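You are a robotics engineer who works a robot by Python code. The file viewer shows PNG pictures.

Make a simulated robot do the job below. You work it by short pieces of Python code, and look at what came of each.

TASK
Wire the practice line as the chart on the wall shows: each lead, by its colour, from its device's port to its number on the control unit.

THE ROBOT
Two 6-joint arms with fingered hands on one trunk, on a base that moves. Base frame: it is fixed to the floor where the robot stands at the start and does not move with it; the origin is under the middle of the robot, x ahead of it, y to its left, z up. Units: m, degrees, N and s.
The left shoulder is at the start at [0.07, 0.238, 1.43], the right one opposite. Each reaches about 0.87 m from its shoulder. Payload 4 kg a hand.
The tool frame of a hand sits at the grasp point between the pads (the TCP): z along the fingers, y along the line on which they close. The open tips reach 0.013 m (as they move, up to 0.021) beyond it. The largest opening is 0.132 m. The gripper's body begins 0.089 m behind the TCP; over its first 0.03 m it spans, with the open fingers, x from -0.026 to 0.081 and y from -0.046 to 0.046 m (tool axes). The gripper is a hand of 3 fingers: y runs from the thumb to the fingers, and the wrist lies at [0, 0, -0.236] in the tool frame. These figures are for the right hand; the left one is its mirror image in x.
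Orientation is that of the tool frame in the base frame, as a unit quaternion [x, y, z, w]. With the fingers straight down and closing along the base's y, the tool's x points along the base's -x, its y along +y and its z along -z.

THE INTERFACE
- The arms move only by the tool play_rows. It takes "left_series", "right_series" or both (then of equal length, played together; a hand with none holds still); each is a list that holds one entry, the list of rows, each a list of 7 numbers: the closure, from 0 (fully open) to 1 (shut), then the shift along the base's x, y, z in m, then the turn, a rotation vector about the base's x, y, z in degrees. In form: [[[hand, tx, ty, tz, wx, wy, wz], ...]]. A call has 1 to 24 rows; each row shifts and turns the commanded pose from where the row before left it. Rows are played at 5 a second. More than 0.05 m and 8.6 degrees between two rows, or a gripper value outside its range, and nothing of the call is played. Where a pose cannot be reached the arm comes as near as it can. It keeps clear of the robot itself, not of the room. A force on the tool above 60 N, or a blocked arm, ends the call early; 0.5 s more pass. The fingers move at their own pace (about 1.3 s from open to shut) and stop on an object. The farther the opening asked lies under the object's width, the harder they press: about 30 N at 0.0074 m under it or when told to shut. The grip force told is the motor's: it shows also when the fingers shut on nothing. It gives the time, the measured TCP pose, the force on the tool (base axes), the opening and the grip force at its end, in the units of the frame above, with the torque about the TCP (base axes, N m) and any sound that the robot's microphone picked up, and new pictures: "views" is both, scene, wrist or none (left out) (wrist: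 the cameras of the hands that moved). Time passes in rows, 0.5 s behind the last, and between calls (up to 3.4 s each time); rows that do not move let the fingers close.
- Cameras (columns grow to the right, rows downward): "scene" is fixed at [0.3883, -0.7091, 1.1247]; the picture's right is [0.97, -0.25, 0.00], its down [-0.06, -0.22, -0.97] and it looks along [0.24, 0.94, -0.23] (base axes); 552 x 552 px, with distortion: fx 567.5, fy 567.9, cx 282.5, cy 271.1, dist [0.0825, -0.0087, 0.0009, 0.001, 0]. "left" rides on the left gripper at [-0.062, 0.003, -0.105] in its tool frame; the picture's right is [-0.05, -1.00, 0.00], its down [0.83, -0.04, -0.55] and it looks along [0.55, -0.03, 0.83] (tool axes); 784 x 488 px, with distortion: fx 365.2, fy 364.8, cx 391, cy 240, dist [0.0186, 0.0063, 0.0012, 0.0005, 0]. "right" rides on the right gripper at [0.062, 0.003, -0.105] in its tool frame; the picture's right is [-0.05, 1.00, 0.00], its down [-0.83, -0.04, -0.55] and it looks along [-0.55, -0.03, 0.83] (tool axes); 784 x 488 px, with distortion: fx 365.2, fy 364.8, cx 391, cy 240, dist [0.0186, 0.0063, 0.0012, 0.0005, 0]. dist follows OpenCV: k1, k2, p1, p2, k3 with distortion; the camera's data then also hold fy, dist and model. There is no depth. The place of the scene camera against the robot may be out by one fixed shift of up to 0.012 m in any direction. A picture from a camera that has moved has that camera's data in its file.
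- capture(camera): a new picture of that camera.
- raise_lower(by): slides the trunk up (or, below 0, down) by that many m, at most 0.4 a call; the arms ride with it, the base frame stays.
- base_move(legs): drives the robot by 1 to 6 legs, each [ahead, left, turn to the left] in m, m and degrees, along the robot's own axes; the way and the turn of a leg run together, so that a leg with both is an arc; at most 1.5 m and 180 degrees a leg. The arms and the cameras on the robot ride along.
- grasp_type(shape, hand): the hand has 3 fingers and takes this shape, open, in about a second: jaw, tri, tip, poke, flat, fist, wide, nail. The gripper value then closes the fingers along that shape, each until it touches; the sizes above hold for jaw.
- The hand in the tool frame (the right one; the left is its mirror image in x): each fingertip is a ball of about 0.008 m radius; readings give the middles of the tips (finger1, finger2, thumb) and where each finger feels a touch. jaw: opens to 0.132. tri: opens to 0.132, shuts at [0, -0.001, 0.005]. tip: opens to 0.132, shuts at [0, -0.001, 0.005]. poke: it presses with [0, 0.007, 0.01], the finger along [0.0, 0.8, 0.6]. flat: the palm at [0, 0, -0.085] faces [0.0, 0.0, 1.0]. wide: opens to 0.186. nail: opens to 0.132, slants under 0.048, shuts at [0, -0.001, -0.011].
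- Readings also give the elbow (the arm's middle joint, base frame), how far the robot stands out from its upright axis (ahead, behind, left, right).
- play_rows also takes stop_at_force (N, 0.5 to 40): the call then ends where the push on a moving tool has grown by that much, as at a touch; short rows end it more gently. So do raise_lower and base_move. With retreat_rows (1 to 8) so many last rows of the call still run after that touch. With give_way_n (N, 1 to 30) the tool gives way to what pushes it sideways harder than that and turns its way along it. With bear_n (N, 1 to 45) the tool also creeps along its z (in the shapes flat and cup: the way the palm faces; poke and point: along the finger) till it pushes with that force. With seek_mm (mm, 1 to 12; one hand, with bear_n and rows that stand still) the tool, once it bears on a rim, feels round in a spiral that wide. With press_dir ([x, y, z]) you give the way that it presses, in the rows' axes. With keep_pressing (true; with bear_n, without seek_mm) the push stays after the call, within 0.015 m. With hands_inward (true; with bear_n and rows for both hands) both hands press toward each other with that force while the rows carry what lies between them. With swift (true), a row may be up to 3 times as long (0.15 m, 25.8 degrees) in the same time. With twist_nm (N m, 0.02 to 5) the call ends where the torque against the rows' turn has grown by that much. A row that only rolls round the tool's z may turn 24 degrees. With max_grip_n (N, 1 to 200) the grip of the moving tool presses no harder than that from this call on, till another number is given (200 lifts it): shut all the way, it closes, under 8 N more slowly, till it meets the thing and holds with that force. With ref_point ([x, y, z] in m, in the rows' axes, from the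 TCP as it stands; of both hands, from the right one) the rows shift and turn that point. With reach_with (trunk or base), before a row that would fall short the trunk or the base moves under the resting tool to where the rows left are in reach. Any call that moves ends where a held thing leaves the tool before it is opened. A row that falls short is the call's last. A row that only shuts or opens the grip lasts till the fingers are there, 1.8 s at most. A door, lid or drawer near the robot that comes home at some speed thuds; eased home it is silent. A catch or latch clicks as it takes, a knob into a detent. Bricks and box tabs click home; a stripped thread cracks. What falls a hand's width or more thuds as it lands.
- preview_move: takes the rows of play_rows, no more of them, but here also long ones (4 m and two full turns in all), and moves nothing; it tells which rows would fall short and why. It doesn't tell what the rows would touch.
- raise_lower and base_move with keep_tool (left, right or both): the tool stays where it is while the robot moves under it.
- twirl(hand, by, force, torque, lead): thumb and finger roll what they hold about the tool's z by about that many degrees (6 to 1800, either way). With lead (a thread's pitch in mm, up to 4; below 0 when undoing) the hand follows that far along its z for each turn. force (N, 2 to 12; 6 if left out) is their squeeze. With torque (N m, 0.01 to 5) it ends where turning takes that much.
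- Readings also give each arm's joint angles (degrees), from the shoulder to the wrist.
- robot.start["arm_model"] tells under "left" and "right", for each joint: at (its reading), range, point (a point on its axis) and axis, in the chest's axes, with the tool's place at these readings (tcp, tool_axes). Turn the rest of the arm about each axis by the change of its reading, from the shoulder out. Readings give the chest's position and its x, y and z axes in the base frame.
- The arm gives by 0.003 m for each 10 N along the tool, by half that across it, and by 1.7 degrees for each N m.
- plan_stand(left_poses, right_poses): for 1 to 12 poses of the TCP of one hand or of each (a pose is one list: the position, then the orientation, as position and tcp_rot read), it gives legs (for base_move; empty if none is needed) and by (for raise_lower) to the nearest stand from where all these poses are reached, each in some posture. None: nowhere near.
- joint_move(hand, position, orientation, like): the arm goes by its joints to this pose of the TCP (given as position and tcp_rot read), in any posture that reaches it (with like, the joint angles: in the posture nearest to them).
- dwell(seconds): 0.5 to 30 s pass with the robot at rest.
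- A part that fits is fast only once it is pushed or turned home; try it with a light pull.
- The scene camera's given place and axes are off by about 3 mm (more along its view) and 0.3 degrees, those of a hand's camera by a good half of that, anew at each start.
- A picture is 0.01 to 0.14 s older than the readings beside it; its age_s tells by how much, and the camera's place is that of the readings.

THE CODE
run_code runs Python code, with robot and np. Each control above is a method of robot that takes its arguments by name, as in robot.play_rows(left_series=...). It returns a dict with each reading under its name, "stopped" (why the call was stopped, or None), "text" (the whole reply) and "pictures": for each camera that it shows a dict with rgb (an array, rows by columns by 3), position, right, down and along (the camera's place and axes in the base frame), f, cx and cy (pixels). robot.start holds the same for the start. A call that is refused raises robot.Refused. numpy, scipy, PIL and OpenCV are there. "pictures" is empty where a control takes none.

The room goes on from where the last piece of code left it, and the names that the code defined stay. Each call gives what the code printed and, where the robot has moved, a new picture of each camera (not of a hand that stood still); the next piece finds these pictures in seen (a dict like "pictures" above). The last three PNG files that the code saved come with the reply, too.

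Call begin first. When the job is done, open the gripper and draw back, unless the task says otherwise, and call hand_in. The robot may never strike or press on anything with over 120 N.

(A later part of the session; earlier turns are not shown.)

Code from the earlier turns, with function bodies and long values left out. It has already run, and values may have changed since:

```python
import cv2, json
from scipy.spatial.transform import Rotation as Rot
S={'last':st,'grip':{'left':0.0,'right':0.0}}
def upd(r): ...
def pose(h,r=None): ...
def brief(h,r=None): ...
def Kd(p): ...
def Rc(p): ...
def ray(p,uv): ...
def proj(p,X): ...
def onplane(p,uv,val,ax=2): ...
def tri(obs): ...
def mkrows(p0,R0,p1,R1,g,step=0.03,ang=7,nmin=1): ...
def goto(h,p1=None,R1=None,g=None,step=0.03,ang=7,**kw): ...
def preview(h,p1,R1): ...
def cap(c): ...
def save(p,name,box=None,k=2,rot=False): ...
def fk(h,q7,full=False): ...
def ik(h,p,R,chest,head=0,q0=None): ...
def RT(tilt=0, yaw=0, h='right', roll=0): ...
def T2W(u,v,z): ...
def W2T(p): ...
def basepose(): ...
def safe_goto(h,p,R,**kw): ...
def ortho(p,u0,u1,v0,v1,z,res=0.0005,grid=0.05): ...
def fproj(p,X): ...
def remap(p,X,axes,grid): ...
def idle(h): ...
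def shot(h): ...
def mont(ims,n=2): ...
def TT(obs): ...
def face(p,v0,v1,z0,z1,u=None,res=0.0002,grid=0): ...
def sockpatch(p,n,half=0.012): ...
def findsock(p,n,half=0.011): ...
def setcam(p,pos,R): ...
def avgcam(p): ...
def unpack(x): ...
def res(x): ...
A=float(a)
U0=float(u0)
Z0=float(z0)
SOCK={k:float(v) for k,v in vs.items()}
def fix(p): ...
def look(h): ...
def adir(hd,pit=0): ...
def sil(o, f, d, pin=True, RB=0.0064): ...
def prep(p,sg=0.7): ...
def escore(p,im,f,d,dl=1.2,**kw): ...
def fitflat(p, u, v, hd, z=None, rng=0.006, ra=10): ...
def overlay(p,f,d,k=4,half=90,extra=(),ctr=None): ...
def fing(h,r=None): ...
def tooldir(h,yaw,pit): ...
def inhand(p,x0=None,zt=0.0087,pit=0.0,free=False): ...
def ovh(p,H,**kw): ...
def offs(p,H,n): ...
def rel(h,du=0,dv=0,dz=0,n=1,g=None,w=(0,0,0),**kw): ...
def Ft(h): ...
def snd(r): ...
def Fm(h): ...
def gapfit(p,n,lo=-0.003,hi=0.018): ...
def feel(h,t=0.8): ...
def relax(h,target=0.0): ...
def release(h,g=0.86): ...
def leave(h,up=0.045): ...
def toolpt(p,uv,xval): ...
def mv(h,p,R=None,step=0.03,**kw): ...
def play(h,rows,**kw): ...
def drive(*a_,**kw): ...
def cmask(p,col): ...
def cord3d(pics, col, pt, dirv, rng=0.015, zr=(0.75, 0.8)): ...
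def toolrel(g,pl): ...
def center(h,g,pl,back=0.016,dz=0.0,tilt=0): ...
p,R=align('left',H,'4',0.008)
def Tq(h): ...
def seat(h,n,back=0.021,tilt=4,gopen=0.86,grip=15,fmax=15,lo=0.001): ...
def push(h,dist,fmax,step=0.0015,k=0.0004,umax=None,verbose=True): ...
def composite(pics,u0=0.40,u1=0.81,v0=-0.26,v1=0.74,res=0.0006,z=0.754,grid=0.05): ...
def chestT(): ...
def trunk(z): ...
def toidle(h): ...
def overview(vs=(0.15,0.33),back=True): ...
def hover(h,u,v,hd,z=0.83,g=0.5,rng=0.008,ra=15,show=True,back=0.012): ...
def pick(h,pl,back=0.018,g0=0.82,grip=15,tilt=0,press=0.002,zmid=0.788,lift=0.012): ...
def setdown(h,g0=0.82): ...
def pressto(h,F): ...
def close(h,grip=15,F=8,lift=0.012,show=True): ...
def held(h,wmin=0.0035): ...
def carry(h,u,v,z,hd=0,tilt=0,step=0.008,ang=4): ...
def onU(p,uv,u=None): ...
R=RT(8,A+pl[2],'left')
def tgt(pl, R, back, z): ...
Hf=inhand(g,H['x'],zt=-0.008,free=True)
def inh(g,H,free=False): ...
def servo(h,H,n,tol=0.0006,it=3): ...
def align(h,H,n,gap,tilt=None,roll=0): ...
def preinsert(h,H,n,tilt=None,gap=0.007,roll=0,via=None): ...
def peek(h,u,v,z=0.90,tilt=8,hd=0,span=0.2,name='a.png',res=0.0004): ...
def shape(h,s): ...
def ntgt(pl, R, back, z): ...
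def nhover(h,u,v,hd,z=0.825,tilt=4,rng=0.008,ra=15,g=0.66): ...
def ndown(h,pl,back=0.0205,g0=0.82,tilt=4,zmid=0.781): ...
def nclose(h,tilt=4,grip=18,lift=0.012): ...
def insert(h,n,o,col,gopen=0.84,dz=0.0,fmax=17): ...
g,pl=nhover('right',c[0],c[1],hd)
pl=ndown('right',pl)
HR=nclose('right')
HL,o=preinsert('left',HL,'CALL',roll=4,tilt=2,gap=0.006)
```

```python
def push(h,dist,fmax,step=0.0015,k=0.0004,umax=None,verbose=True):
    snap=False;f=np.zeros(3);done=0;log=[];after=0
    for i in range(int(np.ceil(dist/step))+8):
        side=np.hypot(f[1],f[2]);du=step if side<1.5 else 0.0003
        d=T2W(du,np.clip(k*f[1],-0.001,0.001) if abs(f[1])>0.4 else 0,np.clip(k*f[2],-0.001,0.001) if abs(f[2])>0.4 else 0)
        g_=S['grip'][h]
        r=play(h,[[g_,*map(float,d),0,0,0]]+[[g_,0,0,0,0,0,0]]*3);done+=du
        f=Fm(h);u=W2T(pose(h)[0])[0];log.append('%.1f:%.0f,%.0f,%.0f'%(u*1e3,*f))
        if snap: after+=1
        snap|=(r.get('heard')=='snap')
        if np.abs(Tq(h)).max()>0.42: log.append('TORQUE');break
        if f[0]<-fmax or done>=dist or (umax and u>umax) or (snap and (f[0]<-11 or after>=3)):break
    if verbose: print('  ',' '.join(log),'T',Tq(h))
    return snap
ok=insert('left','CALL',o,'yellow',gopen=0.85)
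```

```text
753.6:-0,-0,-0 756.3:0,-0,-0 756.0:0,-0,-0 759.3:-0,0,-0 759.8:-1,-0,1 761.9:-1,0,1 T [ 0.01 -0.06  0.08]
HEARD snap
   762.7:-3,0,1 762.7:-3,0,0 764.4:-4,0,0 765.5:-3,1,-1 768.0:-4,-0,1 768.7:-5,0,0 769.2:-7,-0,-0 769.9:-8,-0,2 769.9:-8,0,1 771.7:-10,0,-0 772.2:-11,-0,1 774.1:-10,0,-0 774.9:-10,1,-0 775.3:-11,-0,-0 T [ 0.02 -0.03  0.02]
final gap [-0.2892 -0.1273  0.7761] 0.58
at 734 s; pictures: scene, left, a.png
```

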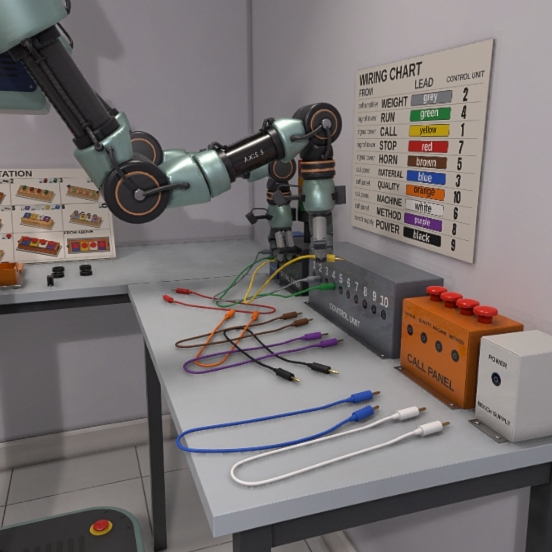

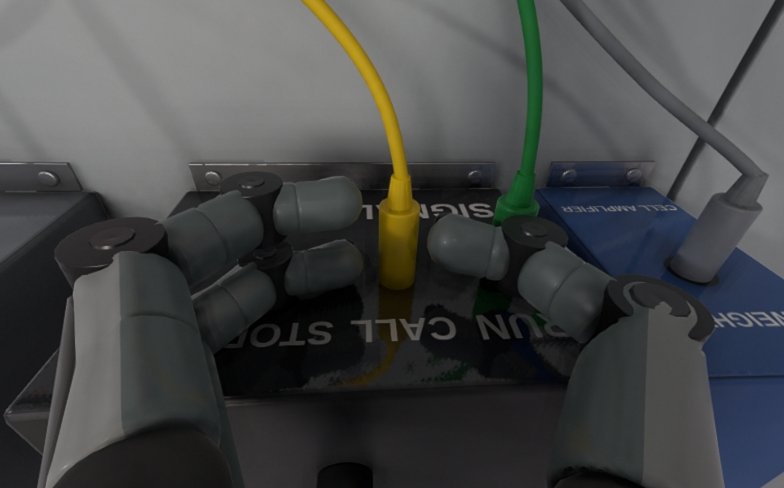

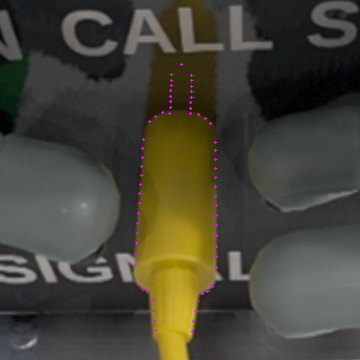

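```python
def drive(u=None,v=None,yaw=0,**kw):
    (u0,v0),h0=basepose()
    u=u0 if u is None else u; v=v0 if v is None else v; hd=A+yaw
    d=T2W(u-u0,v-v0,0);legs=[]
    def tr(h_):
        c,s=np.cos(np.radians(h_)),np.sin(np.radians(h_));return [float(c*d[0]+s*d[1]),float(-s*d[0]+c*d[1]),0.0]
    turn=hd-h0 if abs(hd-h0)>1.5 else 0.0
    move=np.linalg.norm(d)>0.004
    if turn and abs(hd-A)<abs(h0-A): legs=[[0.,0.,float(turn)]]+([tr(hd)] if move else [])
    else: legs=([tr(h0)] if move else [])+([[0.,0.,float(turn)]] if turn else [])
    if not legs:return
    r=upd(robot.base_move(legs=legs,**kw));b=basepose()
    print('base',b[0],round(b[1]-A,1),r['stopped'])
    if r['stopped']: raise RuntimeError(r['stopped'])
def idle(h):
    c=np.array(S['last']['chest position']);hd=basepose()[1];sg=1 if h=='left' else -1
    return c+Rot.from_euler('z',hd,degrees=True).apply([0.475,sg*0.28,-0.335]),RT(35,hd,h)
def toidle(h,g=0.0):
    p,R=idle(h);mv(h,p,R,g=g)
leave('left');mv('left',T2W(0.70,0.58,0.91),RT(12,A,'left'));toidle('left',g=0.6)
carry('right',0.685,0.15,0.905,hd=-25,tilt=8)
drive(u=0.17,v=0.385,yaw=24);held('right');print(W2T(pose('right')[0]),Ft('right'))
g=look('right');HR=inh(g,HR);Hf=inh(g,HR,True);print(HR['x'],HR['sc'],Hf['x'],Hf['sc'])
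p,R=align('right',HR,'1',0.007,roll=-13);print(preview('right',p,R)[:200])
```

```text
Traceback (most recent call last):
  File "code87", line 22, in <module>
    carry('right',0.685,0.15,0.905,hd=-25,tilt=8)
    ~~~~~^^^^^^^^^^^^^^^^^^^^^^^^^^^^^^^^^^^^^^^^
  File "code66", line 6, in carry
    mv(h,T2W(u,v,z),RT(tilt,A+hd,h),step=step,ang=ang,stop_at_force=3) if False else mv(h,T2W(u,v,z),RT(tilt,A+hd,h),step=step,ang=ang)
                                                                                     ~~^^^^^^^^^^^^^^^^^^^^^^^^^^^^^^^^^^^^^^^^^^^^^^^^
  File "code35", line 6, in mv
    if not t.startswith('every row'): raise RuntimeError(t[:500])
                                      ^^^^^^^^^^^^^^^^^^^^^^^^^^^
RuntimeError: right hand would fall short: row 1 (row 1: the arm would meet the robot's body; short by 0.004 m and 1.0 degrees; the last pose is in reach with the trunk moved by 0.05 m; with reach_with the robot looks for a place from which the rows are in reach)
right fingertips at the last pose, as now bent (base frame): [[0.657, 0.231, 0.915], [0.68, 0.223, 0.917], [0.661, 0.205, 0.918]]
at 739 s; pictures: scene, left
```

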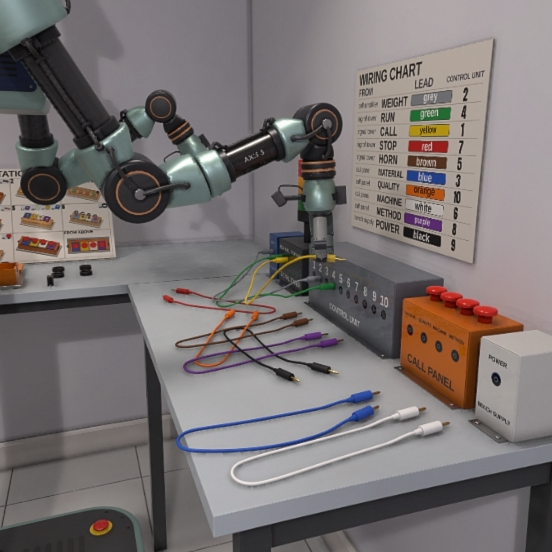

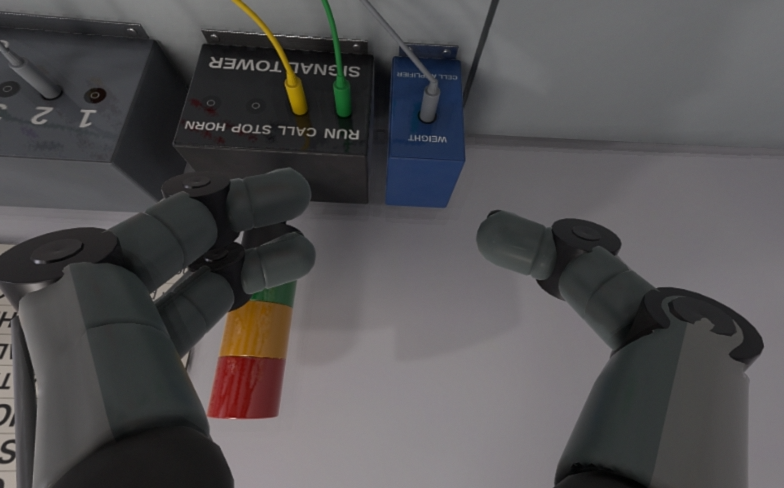

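```python
carry('right',0.685,0.115,0.905,hd=-22,tilt=8)
drive(u=0.17,v=0.385,yaw=25);held('right');print(W2T(pose('right')[0]),Ft('right'))
g=look('right');HR=inh(g,HR);Hf=inh(g,HR,True);print(HR['x'],HR['sc'],Hf['x'],Hf['sc'])
p,R=align('right',HR,'1',0.007,roll=-13);print(preview('right',p,R)[:200])
```

```text
carry [ 0.4 -0.7  0.8] 0.0073;base [0.1738 0.3891] 24.9 None
[0.7375 0.3889 0.9054] [ 0.4 -0.1  0.4]
[19.6874 -1.3043 -5.8856] 0.3613760154859154 [25.5361 -1.7857 -5.0416 -5.3873 -3.534 ] 0.3875386515593809
every row is in reach
right fingertips at the last pose, as now bent (base frame): [[0.696, 0.459, 0.815], [0.72, 0.464, 0.816], [0.712, 0.441, 0.821]]
at 743 s; pictures: scene, right, left
```

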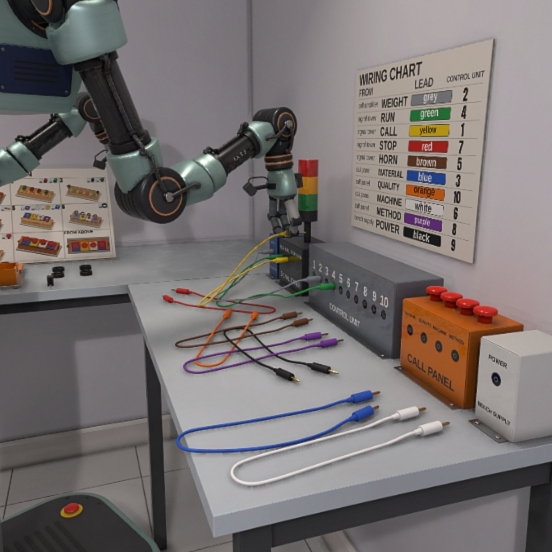

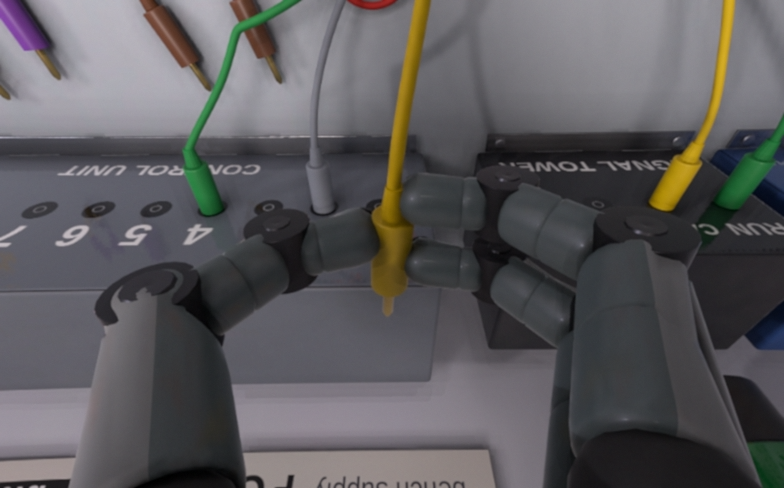

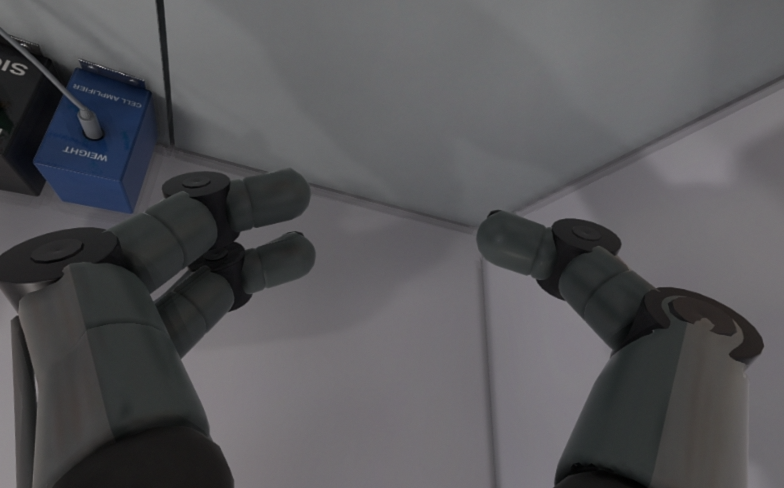

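```python
HR,o=preinsert('right',HR,'1',roll=-13,via=(-0.01,0.004,0.02),gap=0.006)
```

```text
socket-tip mm (u,v,z) [ 3.96 -0.34 -2.88] ring [ 0.73 -0.71  0.84] yaw 0.5 pitch 0.0
socket-tip mm (u,v,z) [ 4.22 -0.16 -0.08] ring [ 0.06 -0.25  0.88] yaw 0.4 pitch 0.1
[21.1076 -1.4339 -5.5206] 0.39 free [28.2585 -2.0349 -4.889  -0.4741  1.4369] 0.42 [-0.4  0.1 -0. ]
  w 0.0047 gf 18.0 tips [[0.0124, 0.0101, -0.0108], [-0.0117, 0.0097, -0.0113], [0.0, -0.0119, -0.012]] touch [[0.0108, 0.0039, -0.0105], [-0.0111, 0.0054, -0.0106], [-0.0014, -0.0057, -0.0119]]
at 749 s; pictures: scene, right, a.png
```

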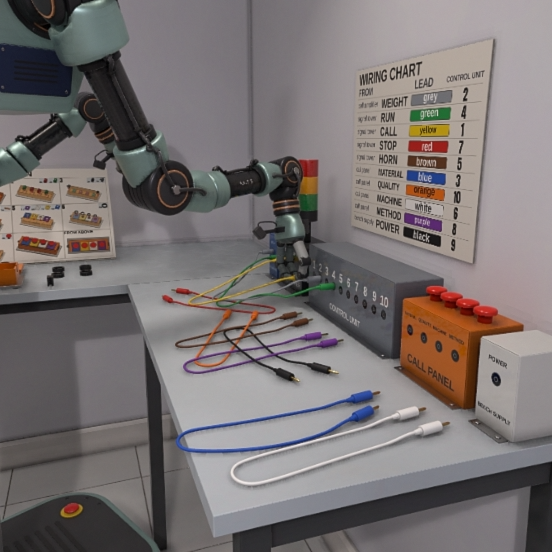

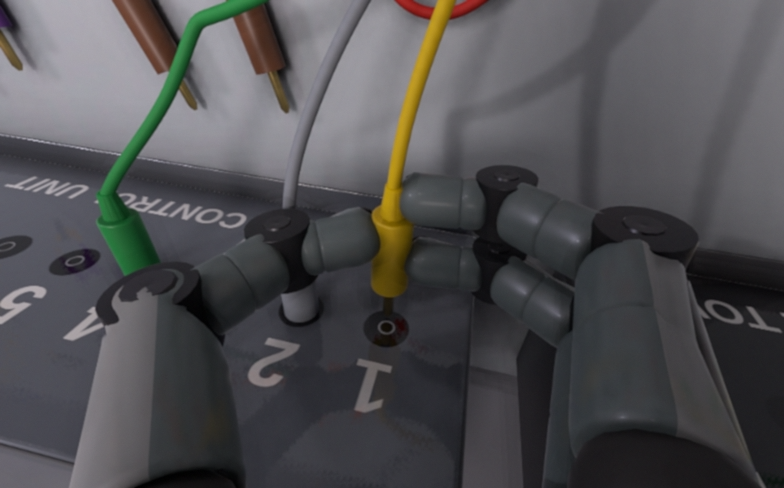

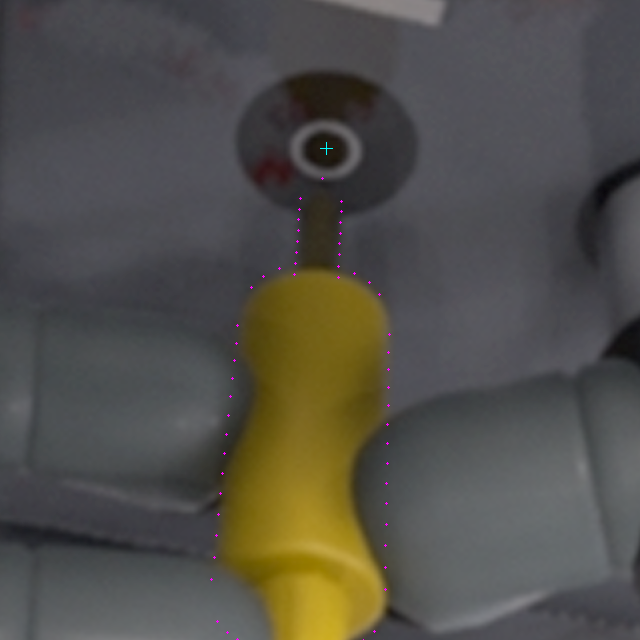

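```python
def tipview(g,n,k=8,half=40,name='a.png',H=None):
    c=proj(g,T2W(U0-0.003,SOCK[n],Z0));x0,y0=int(c[0]-half),int(c[1]-half)
    M=np.array([[k,0,-k*x0+(k-1)/2],[0,k,-k*y0+(k-1)/2]],float)
    im=cv2.warpAffine(g['rgb'],M,(2*half*k,2*half*k),flags=cv2.INTER_CUBIC).astype(float)
    im=np.clip(im/np.percentile(im,97)*220,0,255).astype(np.uint8)
    S['tv']=(g,n,M,2*half*k)
    if H is not None:
        t=W2T(g['tp']+g['tR'].apply(H['f']+0.018*H['d']))
        for X in (T2W(*t),T2W(2*U0-t[0],t[1],t[2])):
            q=M@np.r_[proj(g,X),1];cv2.circle(im,(int(round(q[0])),int(round(q[1]))),2,(255,0,255),-1)
    save(np.ascontiguousarray(im[::-1,::-1]),name,k=1)
def mirrortip(tip,mir,ring):
    g,n,M,N=S['tv'];un=lambda q:(np.array([N-1-q[0],N-1-q[1]])-M[:,2])/M[0,0]
    o1,v1=ray(g,un(tip));o2,v2=ray(g,un(mir));o1,v1,o2,v2=map(W2T,(o1,v1,o2,v2));o2[0]=2*U0-o2[0];v2[0]*=-1
    Am=np.zeros((3,3));b=np.zeros(3)
    for o_,v_ in((o1,v1),(o2,v2)): Mm=np.eye(3)-np.outer(v_,v_);Am+=Mm;b+=Mm@o_
    t=np.linalg.solve(Am,b);o=onU(g,un(ring))-t;print('socket-tip',np.round(o*1e3,2));return o
rel('right',du=-0.002,dz=0.0025);upd(robot.dwell(seconds=0.5));g=look('right');HR=inh(g,HR);offs(g,HR,'1');tipview(g,'1',H=HR)
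```

```text
socket-tip mm (u,v,z) [ 6.24 -0.65 -3.1 ] ring [ 0.92 -1.77  0.9 ] yaw 0.5 pitch -0.0
at 750 s; pictures: scene, a.png
```

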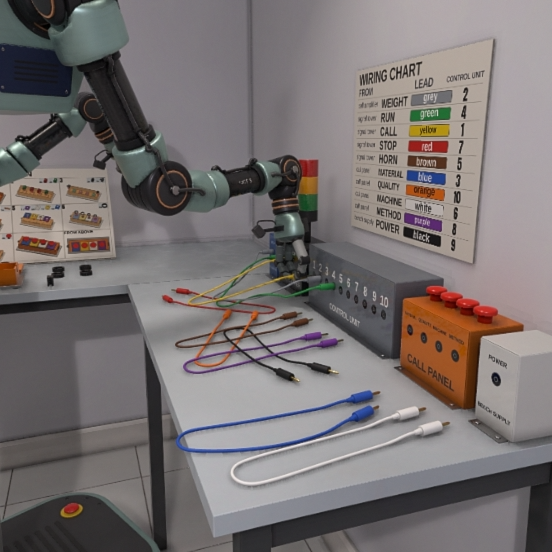

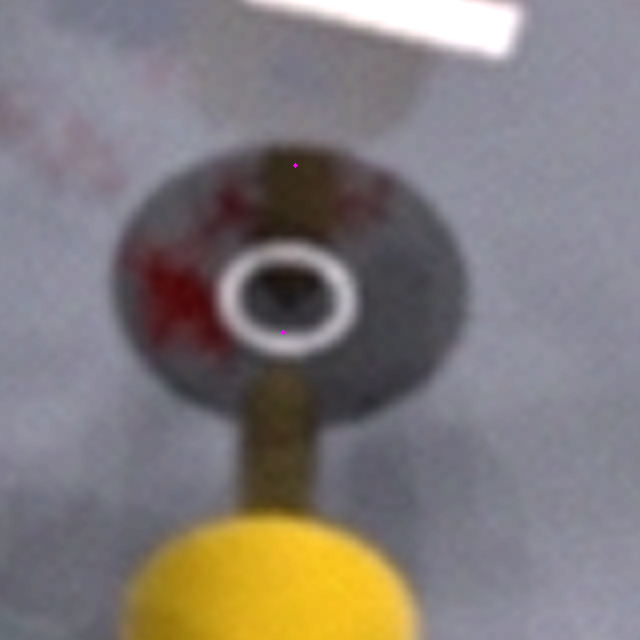

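```python
o=mirrortip((282,362),(289,303),(287,297))
tipT=onU(g,proj(g,T2W(U0,SOCK['1']+0.0009,Z0-0.0018)))-o
print('tip in tool',g['tR'].inv().apply(T2W(*tipT)-g['tp']));fing('right')
ims=[]
for pit,zt in ((-4,-0.0105),(-9,-0.0105),(-14,-0.0105)):
    K=inhand(g,[21,-1.4,-5.5],zt=zt,pit=pit);print(pit,K['x'],round(K['sc'],3),'tip',K['f']+0.018*K['d']);ims.append(ovh(g,K,k=4,half=75))
save(np.hstack(ims),'a.png',k=1)
```

```text
socket-tip [2.22 0.43 2.13]
tip in tool [-0.0427 -0.0034 -0.0029]
  w 0.0047 gf 18.0 tips [[0.0124, 0.0101, -0.0108], [-0.0117, 0.0097, -0.0113], [0.0, -0.0119, -0.012]] touch [[0.0116, 0.0036, -0.0101], [-0.0108, 0.0045, -0.0109], [0.0005, -0.0062, -0.0122]]
-4 [21.978  -1.496  -5.3764] 0.393 tip [-0.0399 -0.0032 -0.0077]
-9 [23.103  -1.6731 -4.5061] 0.392 tip [-0.0408 -0.0031 -0.0041]
-14 [25.8083 -1.89   -4.399 ] 0.387 tip [-0.0432 -0.0032  0.0001]
at 750 s; pictures: a.png
```

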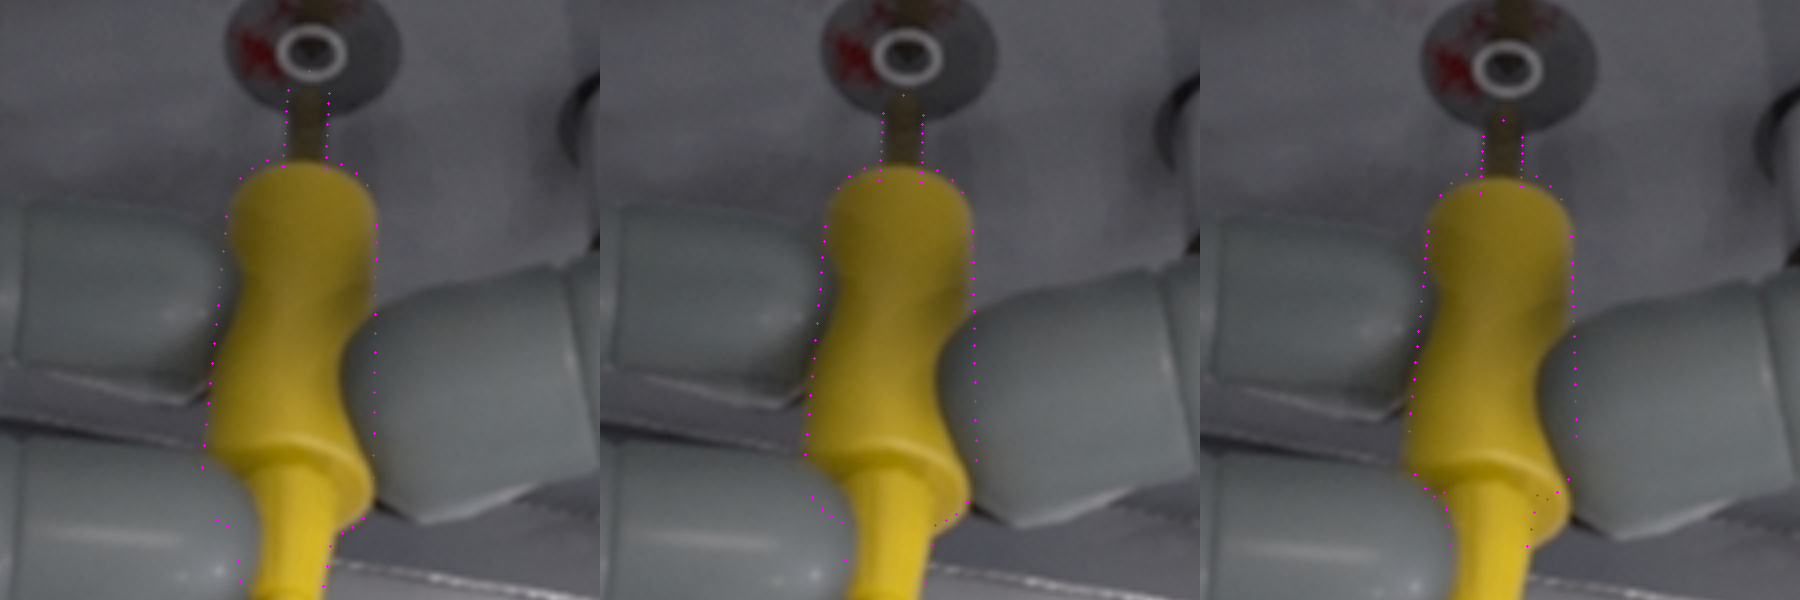

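```python
HR['pit']=-8.5;HR['zt']=-0.0095;HR['x']=np.array([24,-1.7,-4.6])
rel('right',du=-0.005,dz=0.002)
HR,o=preinsert('right',HR,'1',roll=-12,gap=0.007)
g=look('right');tipview(g,'1',H=HR,name='b.png',k=6)
```

```text
socket-tip mm (u,v,z) [ 5.6  -0.45  0.56] ring [ 0.36 -0.04  0.86] yaw -0.2 pitch -0.4
[23.7303 -1.7424 -4.6125] 0.4 free [27.2236 -1.9664 -4.7914 -3.2203 -2.7745] 0.42 [-0.   0.1 -0.5]
  w 0.0047 gf 18.2 tips [[0.0124, 0.0101, -0.0108], [-0.0117, 0.0097, -0.0113], [0.0, -0.0119, -0.012]] touch [[0.0105, 0.0036, -0.0106], [-0.0106, 0.0047, -0.0107], [-0.0006, -0.0055, -0.0113]]
at 752 s; pictures: scene, right, a.png, b.png
```

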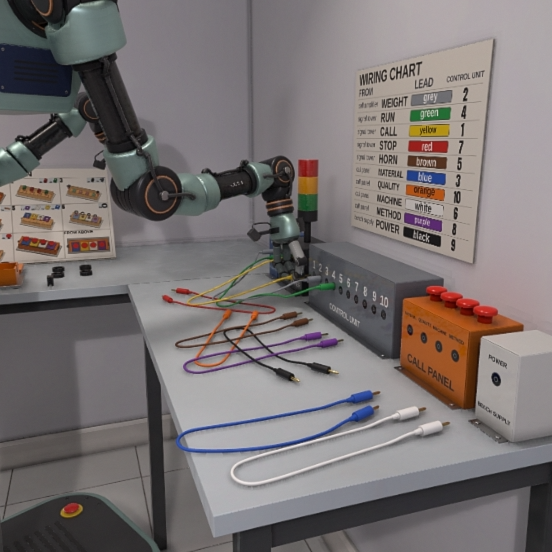

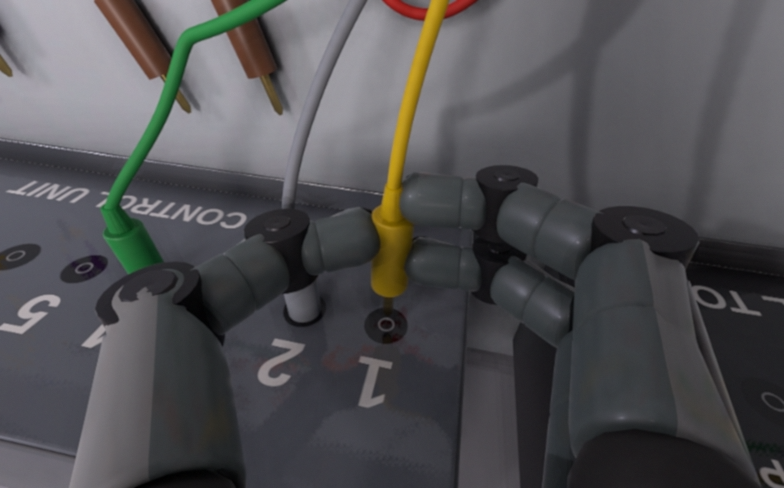

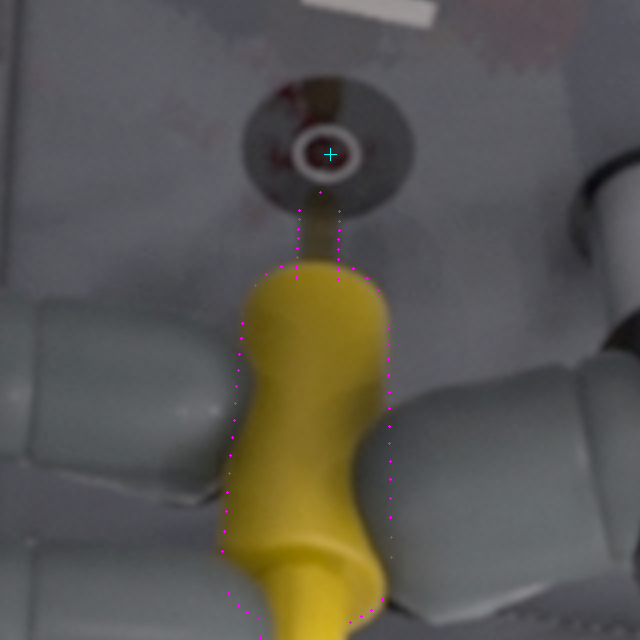

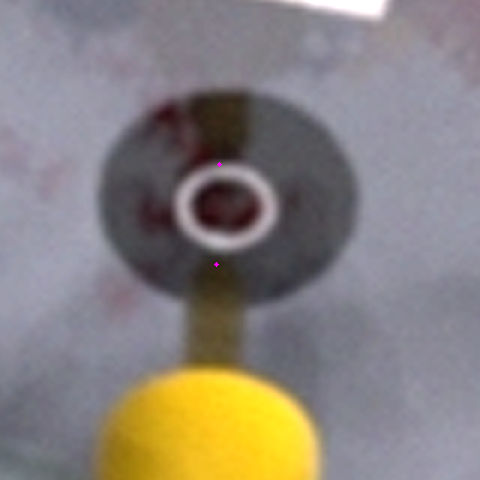

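```python
rel('right',0,-0.0005,0.0007)
ok=insert('right','1',o,'yellow',gopen=0.85)
```

```text
753.3:-0,-0,0 755.4:0,-0,-0 756.4:0,0,0 759.0:-0,0,-1 759.6:-0,0,0 759.7:-2,1,2 T [-0.06 -0.04 -0.07]
HEARD snap
   761.4:-4,1,1 761.9:-4,0,2 761.9:-4,0,2 761.7:-4,0,0 762.8:-6,1,2 764.1:-4,1,1 764.3:-3,0,-1 766.5:-3,0,0 766.9:-5,-0,0 768.0:-6,0,1 769.7:-8,0,0 770.6:-9,0,0 770.0:-11,0,1 773.5:-10,0,1 775.5:-9,-1,0 775.8:-12,0,0 T [-0.03 -0.12  0.03]
final gap [0.6561 1.0285 0.0854] 0.54
at 778 s; pictures: scene, right, a.png
```

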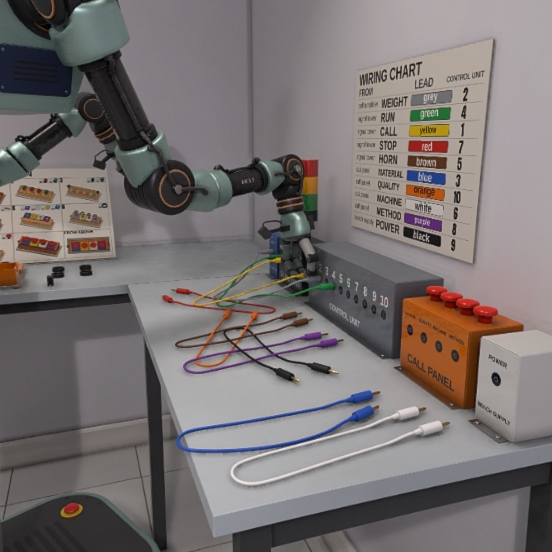

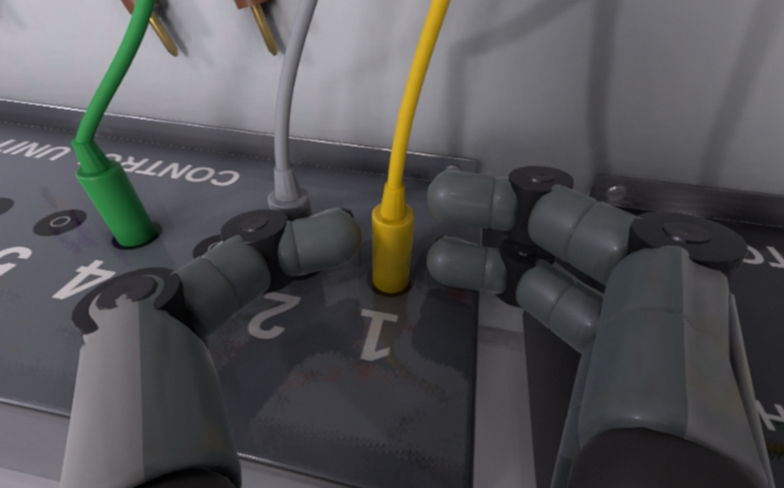

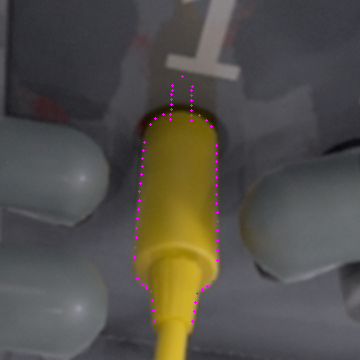

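```python
def leave(h,up=0.045):
    zt=-W2T(pose(h)[1].apply([0,0,1]))
    rel(h,-0.002+zt[0]*0.005,zt[1]*0.005,zt[2]*0.005,n=1);rel(h,-0.004+zt[0]*up,zt[1]*up,zt[2]*up,n=4)
leave('right');mv('right',T2W(0.71,0.38,0.91),RT(12,A+10));toidle('right',g=0.6)
drive(u=0.15,v=0.33,yaw=0)
OV=overview((0.33,0.15));save(composite(OV),'b.png',k=1)
```

```text
base [0.1496 0.3321] 0.2 None
base [0.0786 0.3271] -0.0 None
base [0.0817 0.1495] 0.2 None
at 798 s; pictures: scene, right, left, b.png
```

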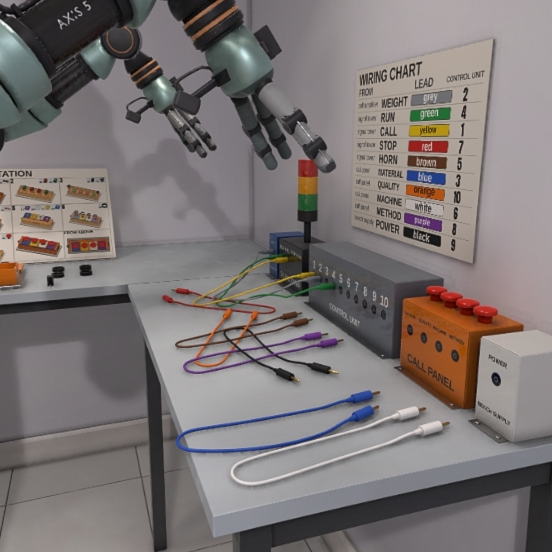

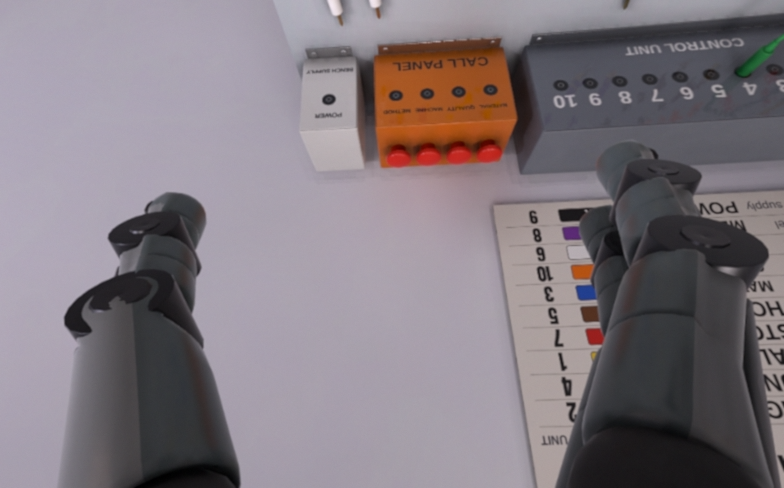

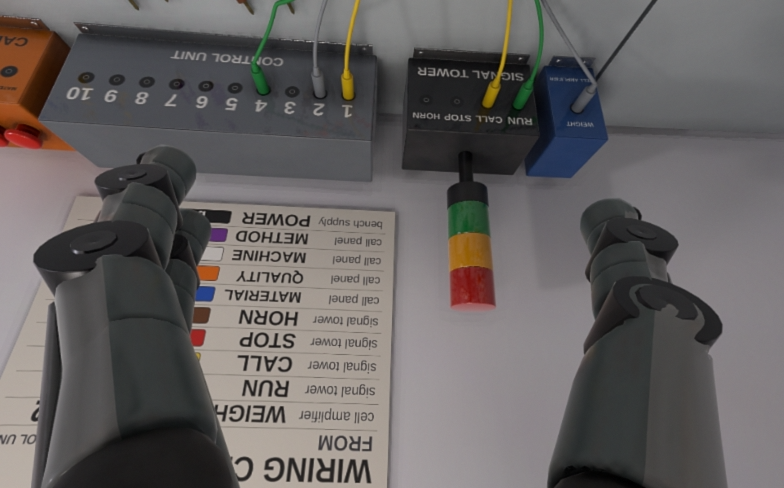

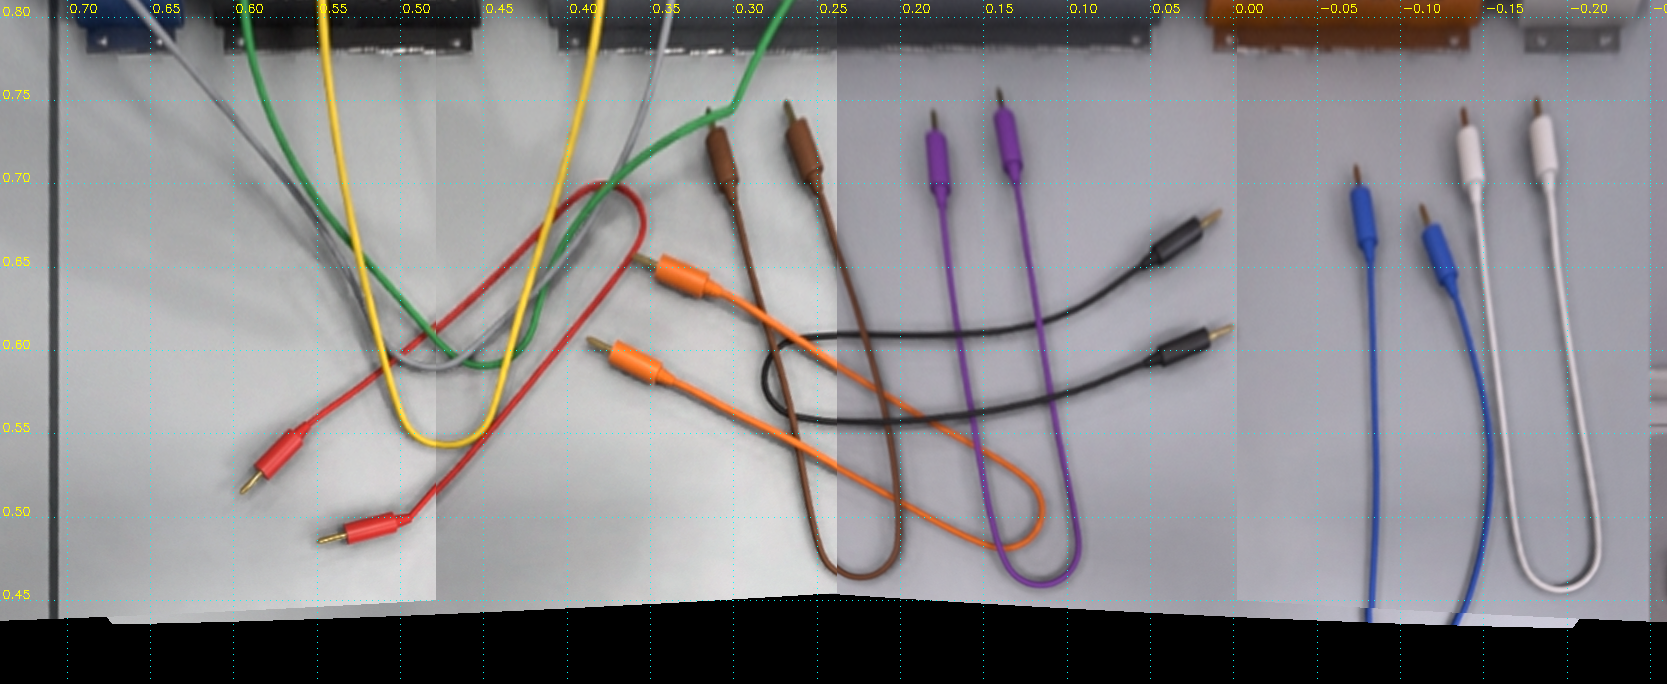

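```python
drive(u=0.12,v=0.10);trunk(1.37)
mv('left',T2W(0.58,0.36,0.89),RT(8,A+30,'left'),g=0.66)
g,pl=nhover('left',0.596,0.36,66)
assert pl[3]>0.35
pl=ndown('left',pl);HL=nclose('left')
```

```text
base [0.119  0.0965] -0.1 None
plug [ 0.5911  0.3621 63.2319  0.5182]
mid front 16.8 lat@tcp -0.5 z 16.0 yaw 0.5 0.5
touch stop stopped in row 13 
down z 0.7470 front 21.0 lat@tcp 0.1 z -7.5 yaw -0.1 [-0.2  0.7  1.3] 0.5
press 4.5 [ 0.3 -0.6  3.1] zt -0.0093 gf 18.0
  w 0.0058 gf 12.7 tips [[-0.0117, 0.0106, -0.0109], [0.0112, 0.0095, -0.0108], [0.0003, -0.0128, -0.0123]] touch [[-0.0084, 0.0061, -0.0104], [0.0108, 0.0036, -0.0086], [0.0012, -0.0068, -0.0097]]
inhand [21.4344 -4.2534 -7.6161] 0.42 free [23.7972 -4.5121 -7.5983 -5.2559 -1.2536] 0.43
at 820 s; pictures: scene, right, left, a.png
```

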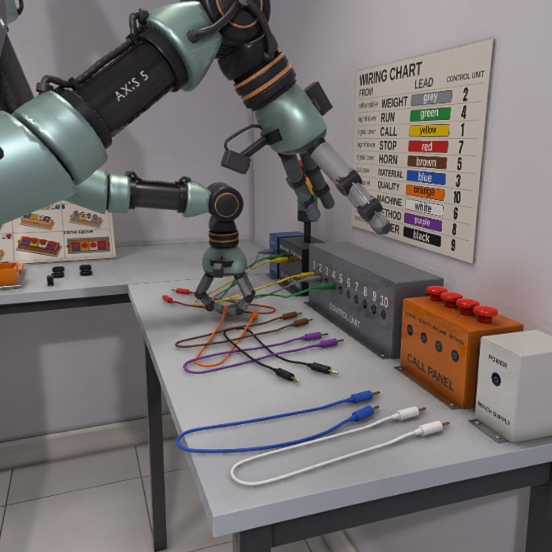

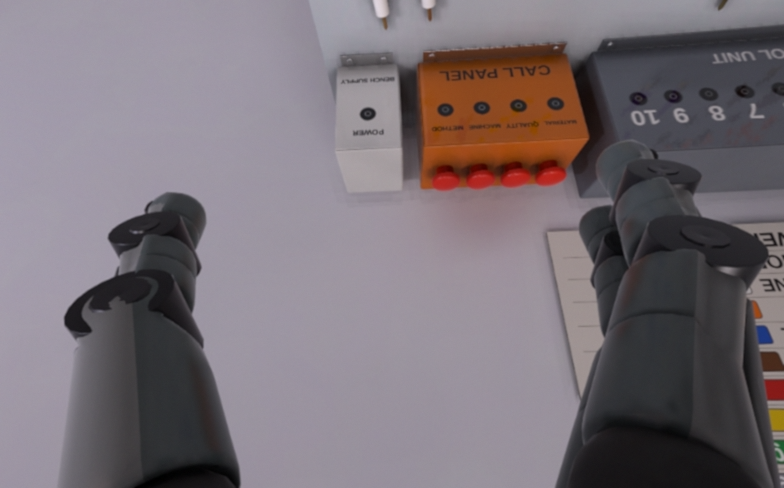

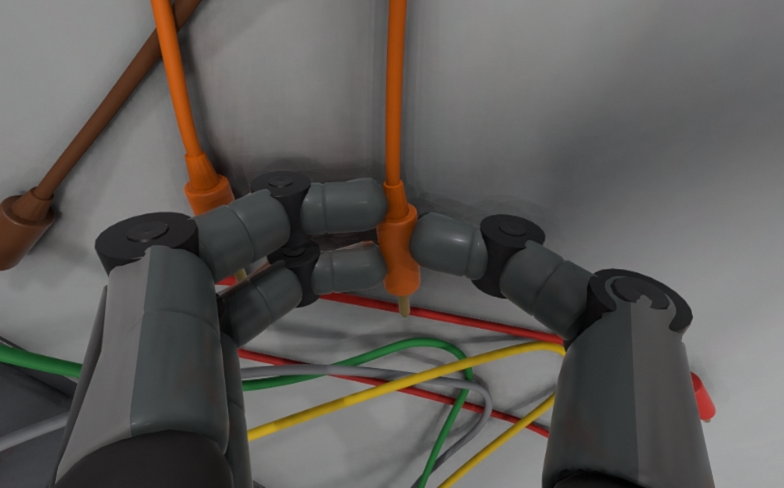

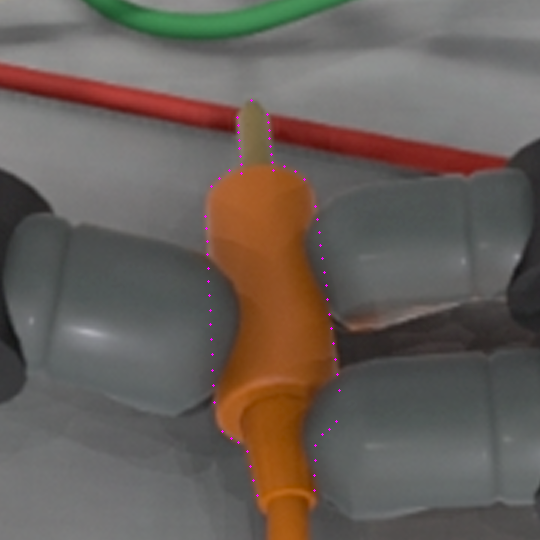

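```python
def sview(box=(150,150,400,400),k=4,name='b.png'): save(cap('scene'),name,box=box,k=k)
carry('left',0.585,0.385,0.86,hd=45,tilt=6,step=0.01)
carry('left',0.58,0.42,0.97,hd=20,tilt=20,step=0.012)
carry('left',0.58,0.42,1.08,hd=5,tilt=38,step=0.012)
sview()
```

```text
carry [-0.1  1.2 -0.1] 0.0058;  carry [ 0.5  0.2 -0.5] 0.0058;  carry [ 0.   0.1 -0.4] 0.0058;
at 829 s; pictures: scene, left, b.png
```

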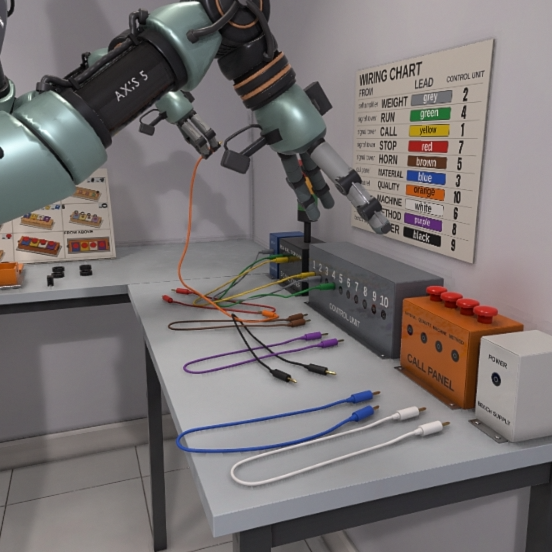

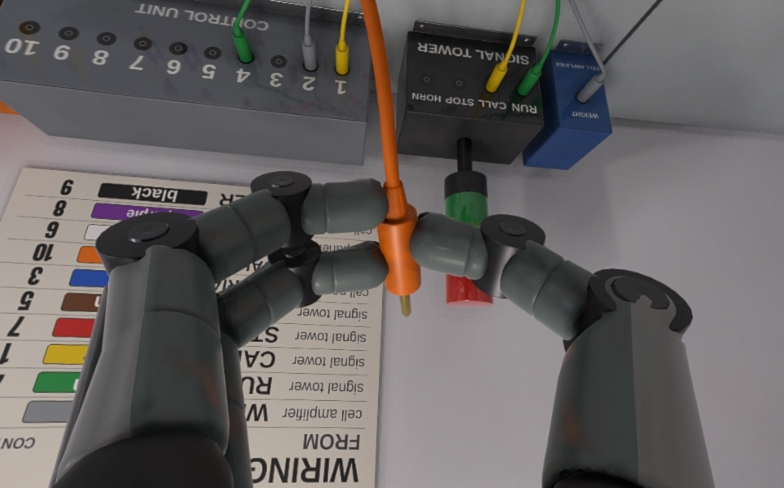

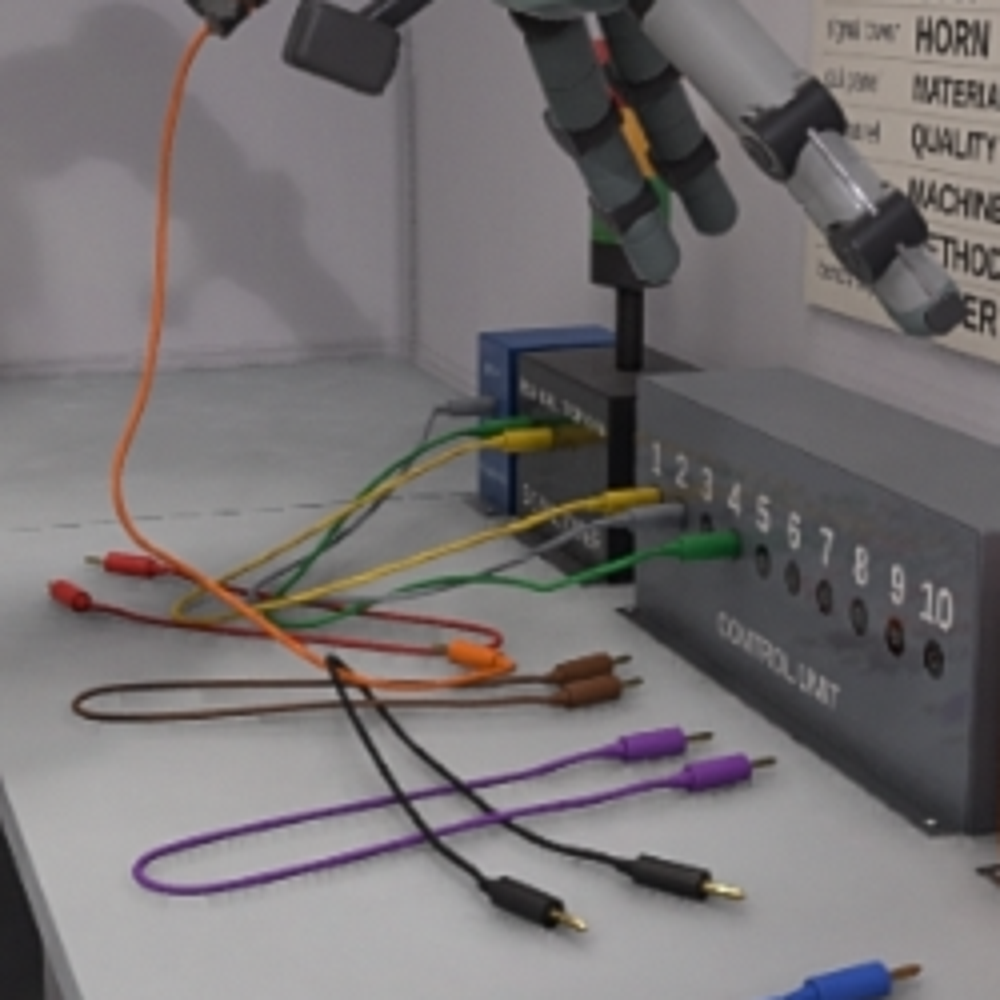

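```python
carry('left',0.52,0.38,1.14,hd=0,tilt=48,step=0.01)
r=upd(robot.raise_lower(by=0.06));held('left');print(Ft('left'))
sview((130,100,400,400),3.5)
```

```text
Traceback (most recent call last):
  File "code97", line 2, in <module>
    carry('left',0.52,0.38,1.14,hd=0,tilt=48,step=0.01)
    ~~~~~^^^^^^^^^^^^^^^^^^^^^^^^^^^^^^^^^^^^^^^^^^^^^^
  File "code66", line 6, in carry
    mv(h,T2W(u,v,z),RT(tilt,A+hd,h),step=step,ang=ang,stop_at_force=3) if False else mv(h,T2W(u,v,z),RT(tilt,A+hd,h),step=step,ang=ang)
                                                                                     ~~^^^^^^^^^^^^^^^^^^^^^^^^^^^^^^^^^^^^^^^^^^^^^^^^
  File "code35", line 6, in mv
    if not t.startswith('every row'): raise RuntimeError(t[:500])
                                      ^^^^^^^^^^^^^^^^^^^^^^^^^^^
RuntimeError: left hand would fall short: row 1, 2 (row 1: joint 3 at its end (1 is at the shoulder); short by 0.028 m and 3.0 degrees; no clear posture reaches the last pose from here; it does with the base -0.1 m ahead and 0.0 to the left; with reach_with the robot looks for a place from which the rows are in reach)
left fingertips at the last pose, as now bent (base frame): [[0.466, 0.417, 1.14], [0.482, 0.419, 1.158], [0.471, 0.44, 1.15]]
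at 829 s; pictures: scene
```

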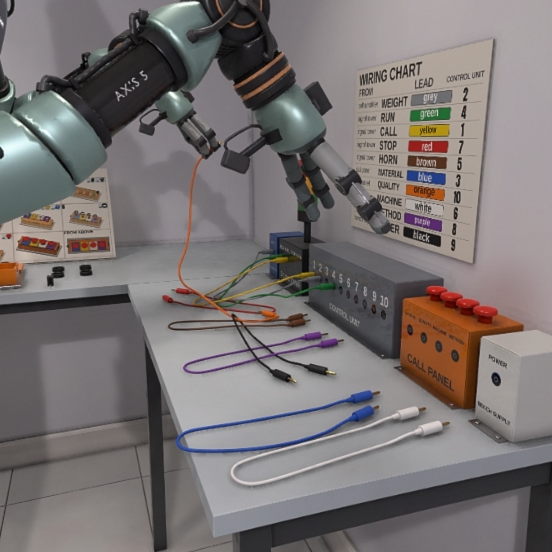

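```python
drive(u=0.05,v=0.10);held('left')
r=upd(robot.raise_lower(by=0.06));held('left');print(Ft('left'))
r=upd(robot.raise_lower(by=0.05));held('left');print(Ft('left'),W2T(pose('left')[0]))
sview((130,100,400,400),3.5)
```

```text
base [0.0524 0.1044] 0.3 None
[-0.2 -0.6 -0.1]
[ 0.8  0.4 -0.5] [0.5115 0.4228 1.1891]
at 835 s; pictures: scene, right, left, b.png
```

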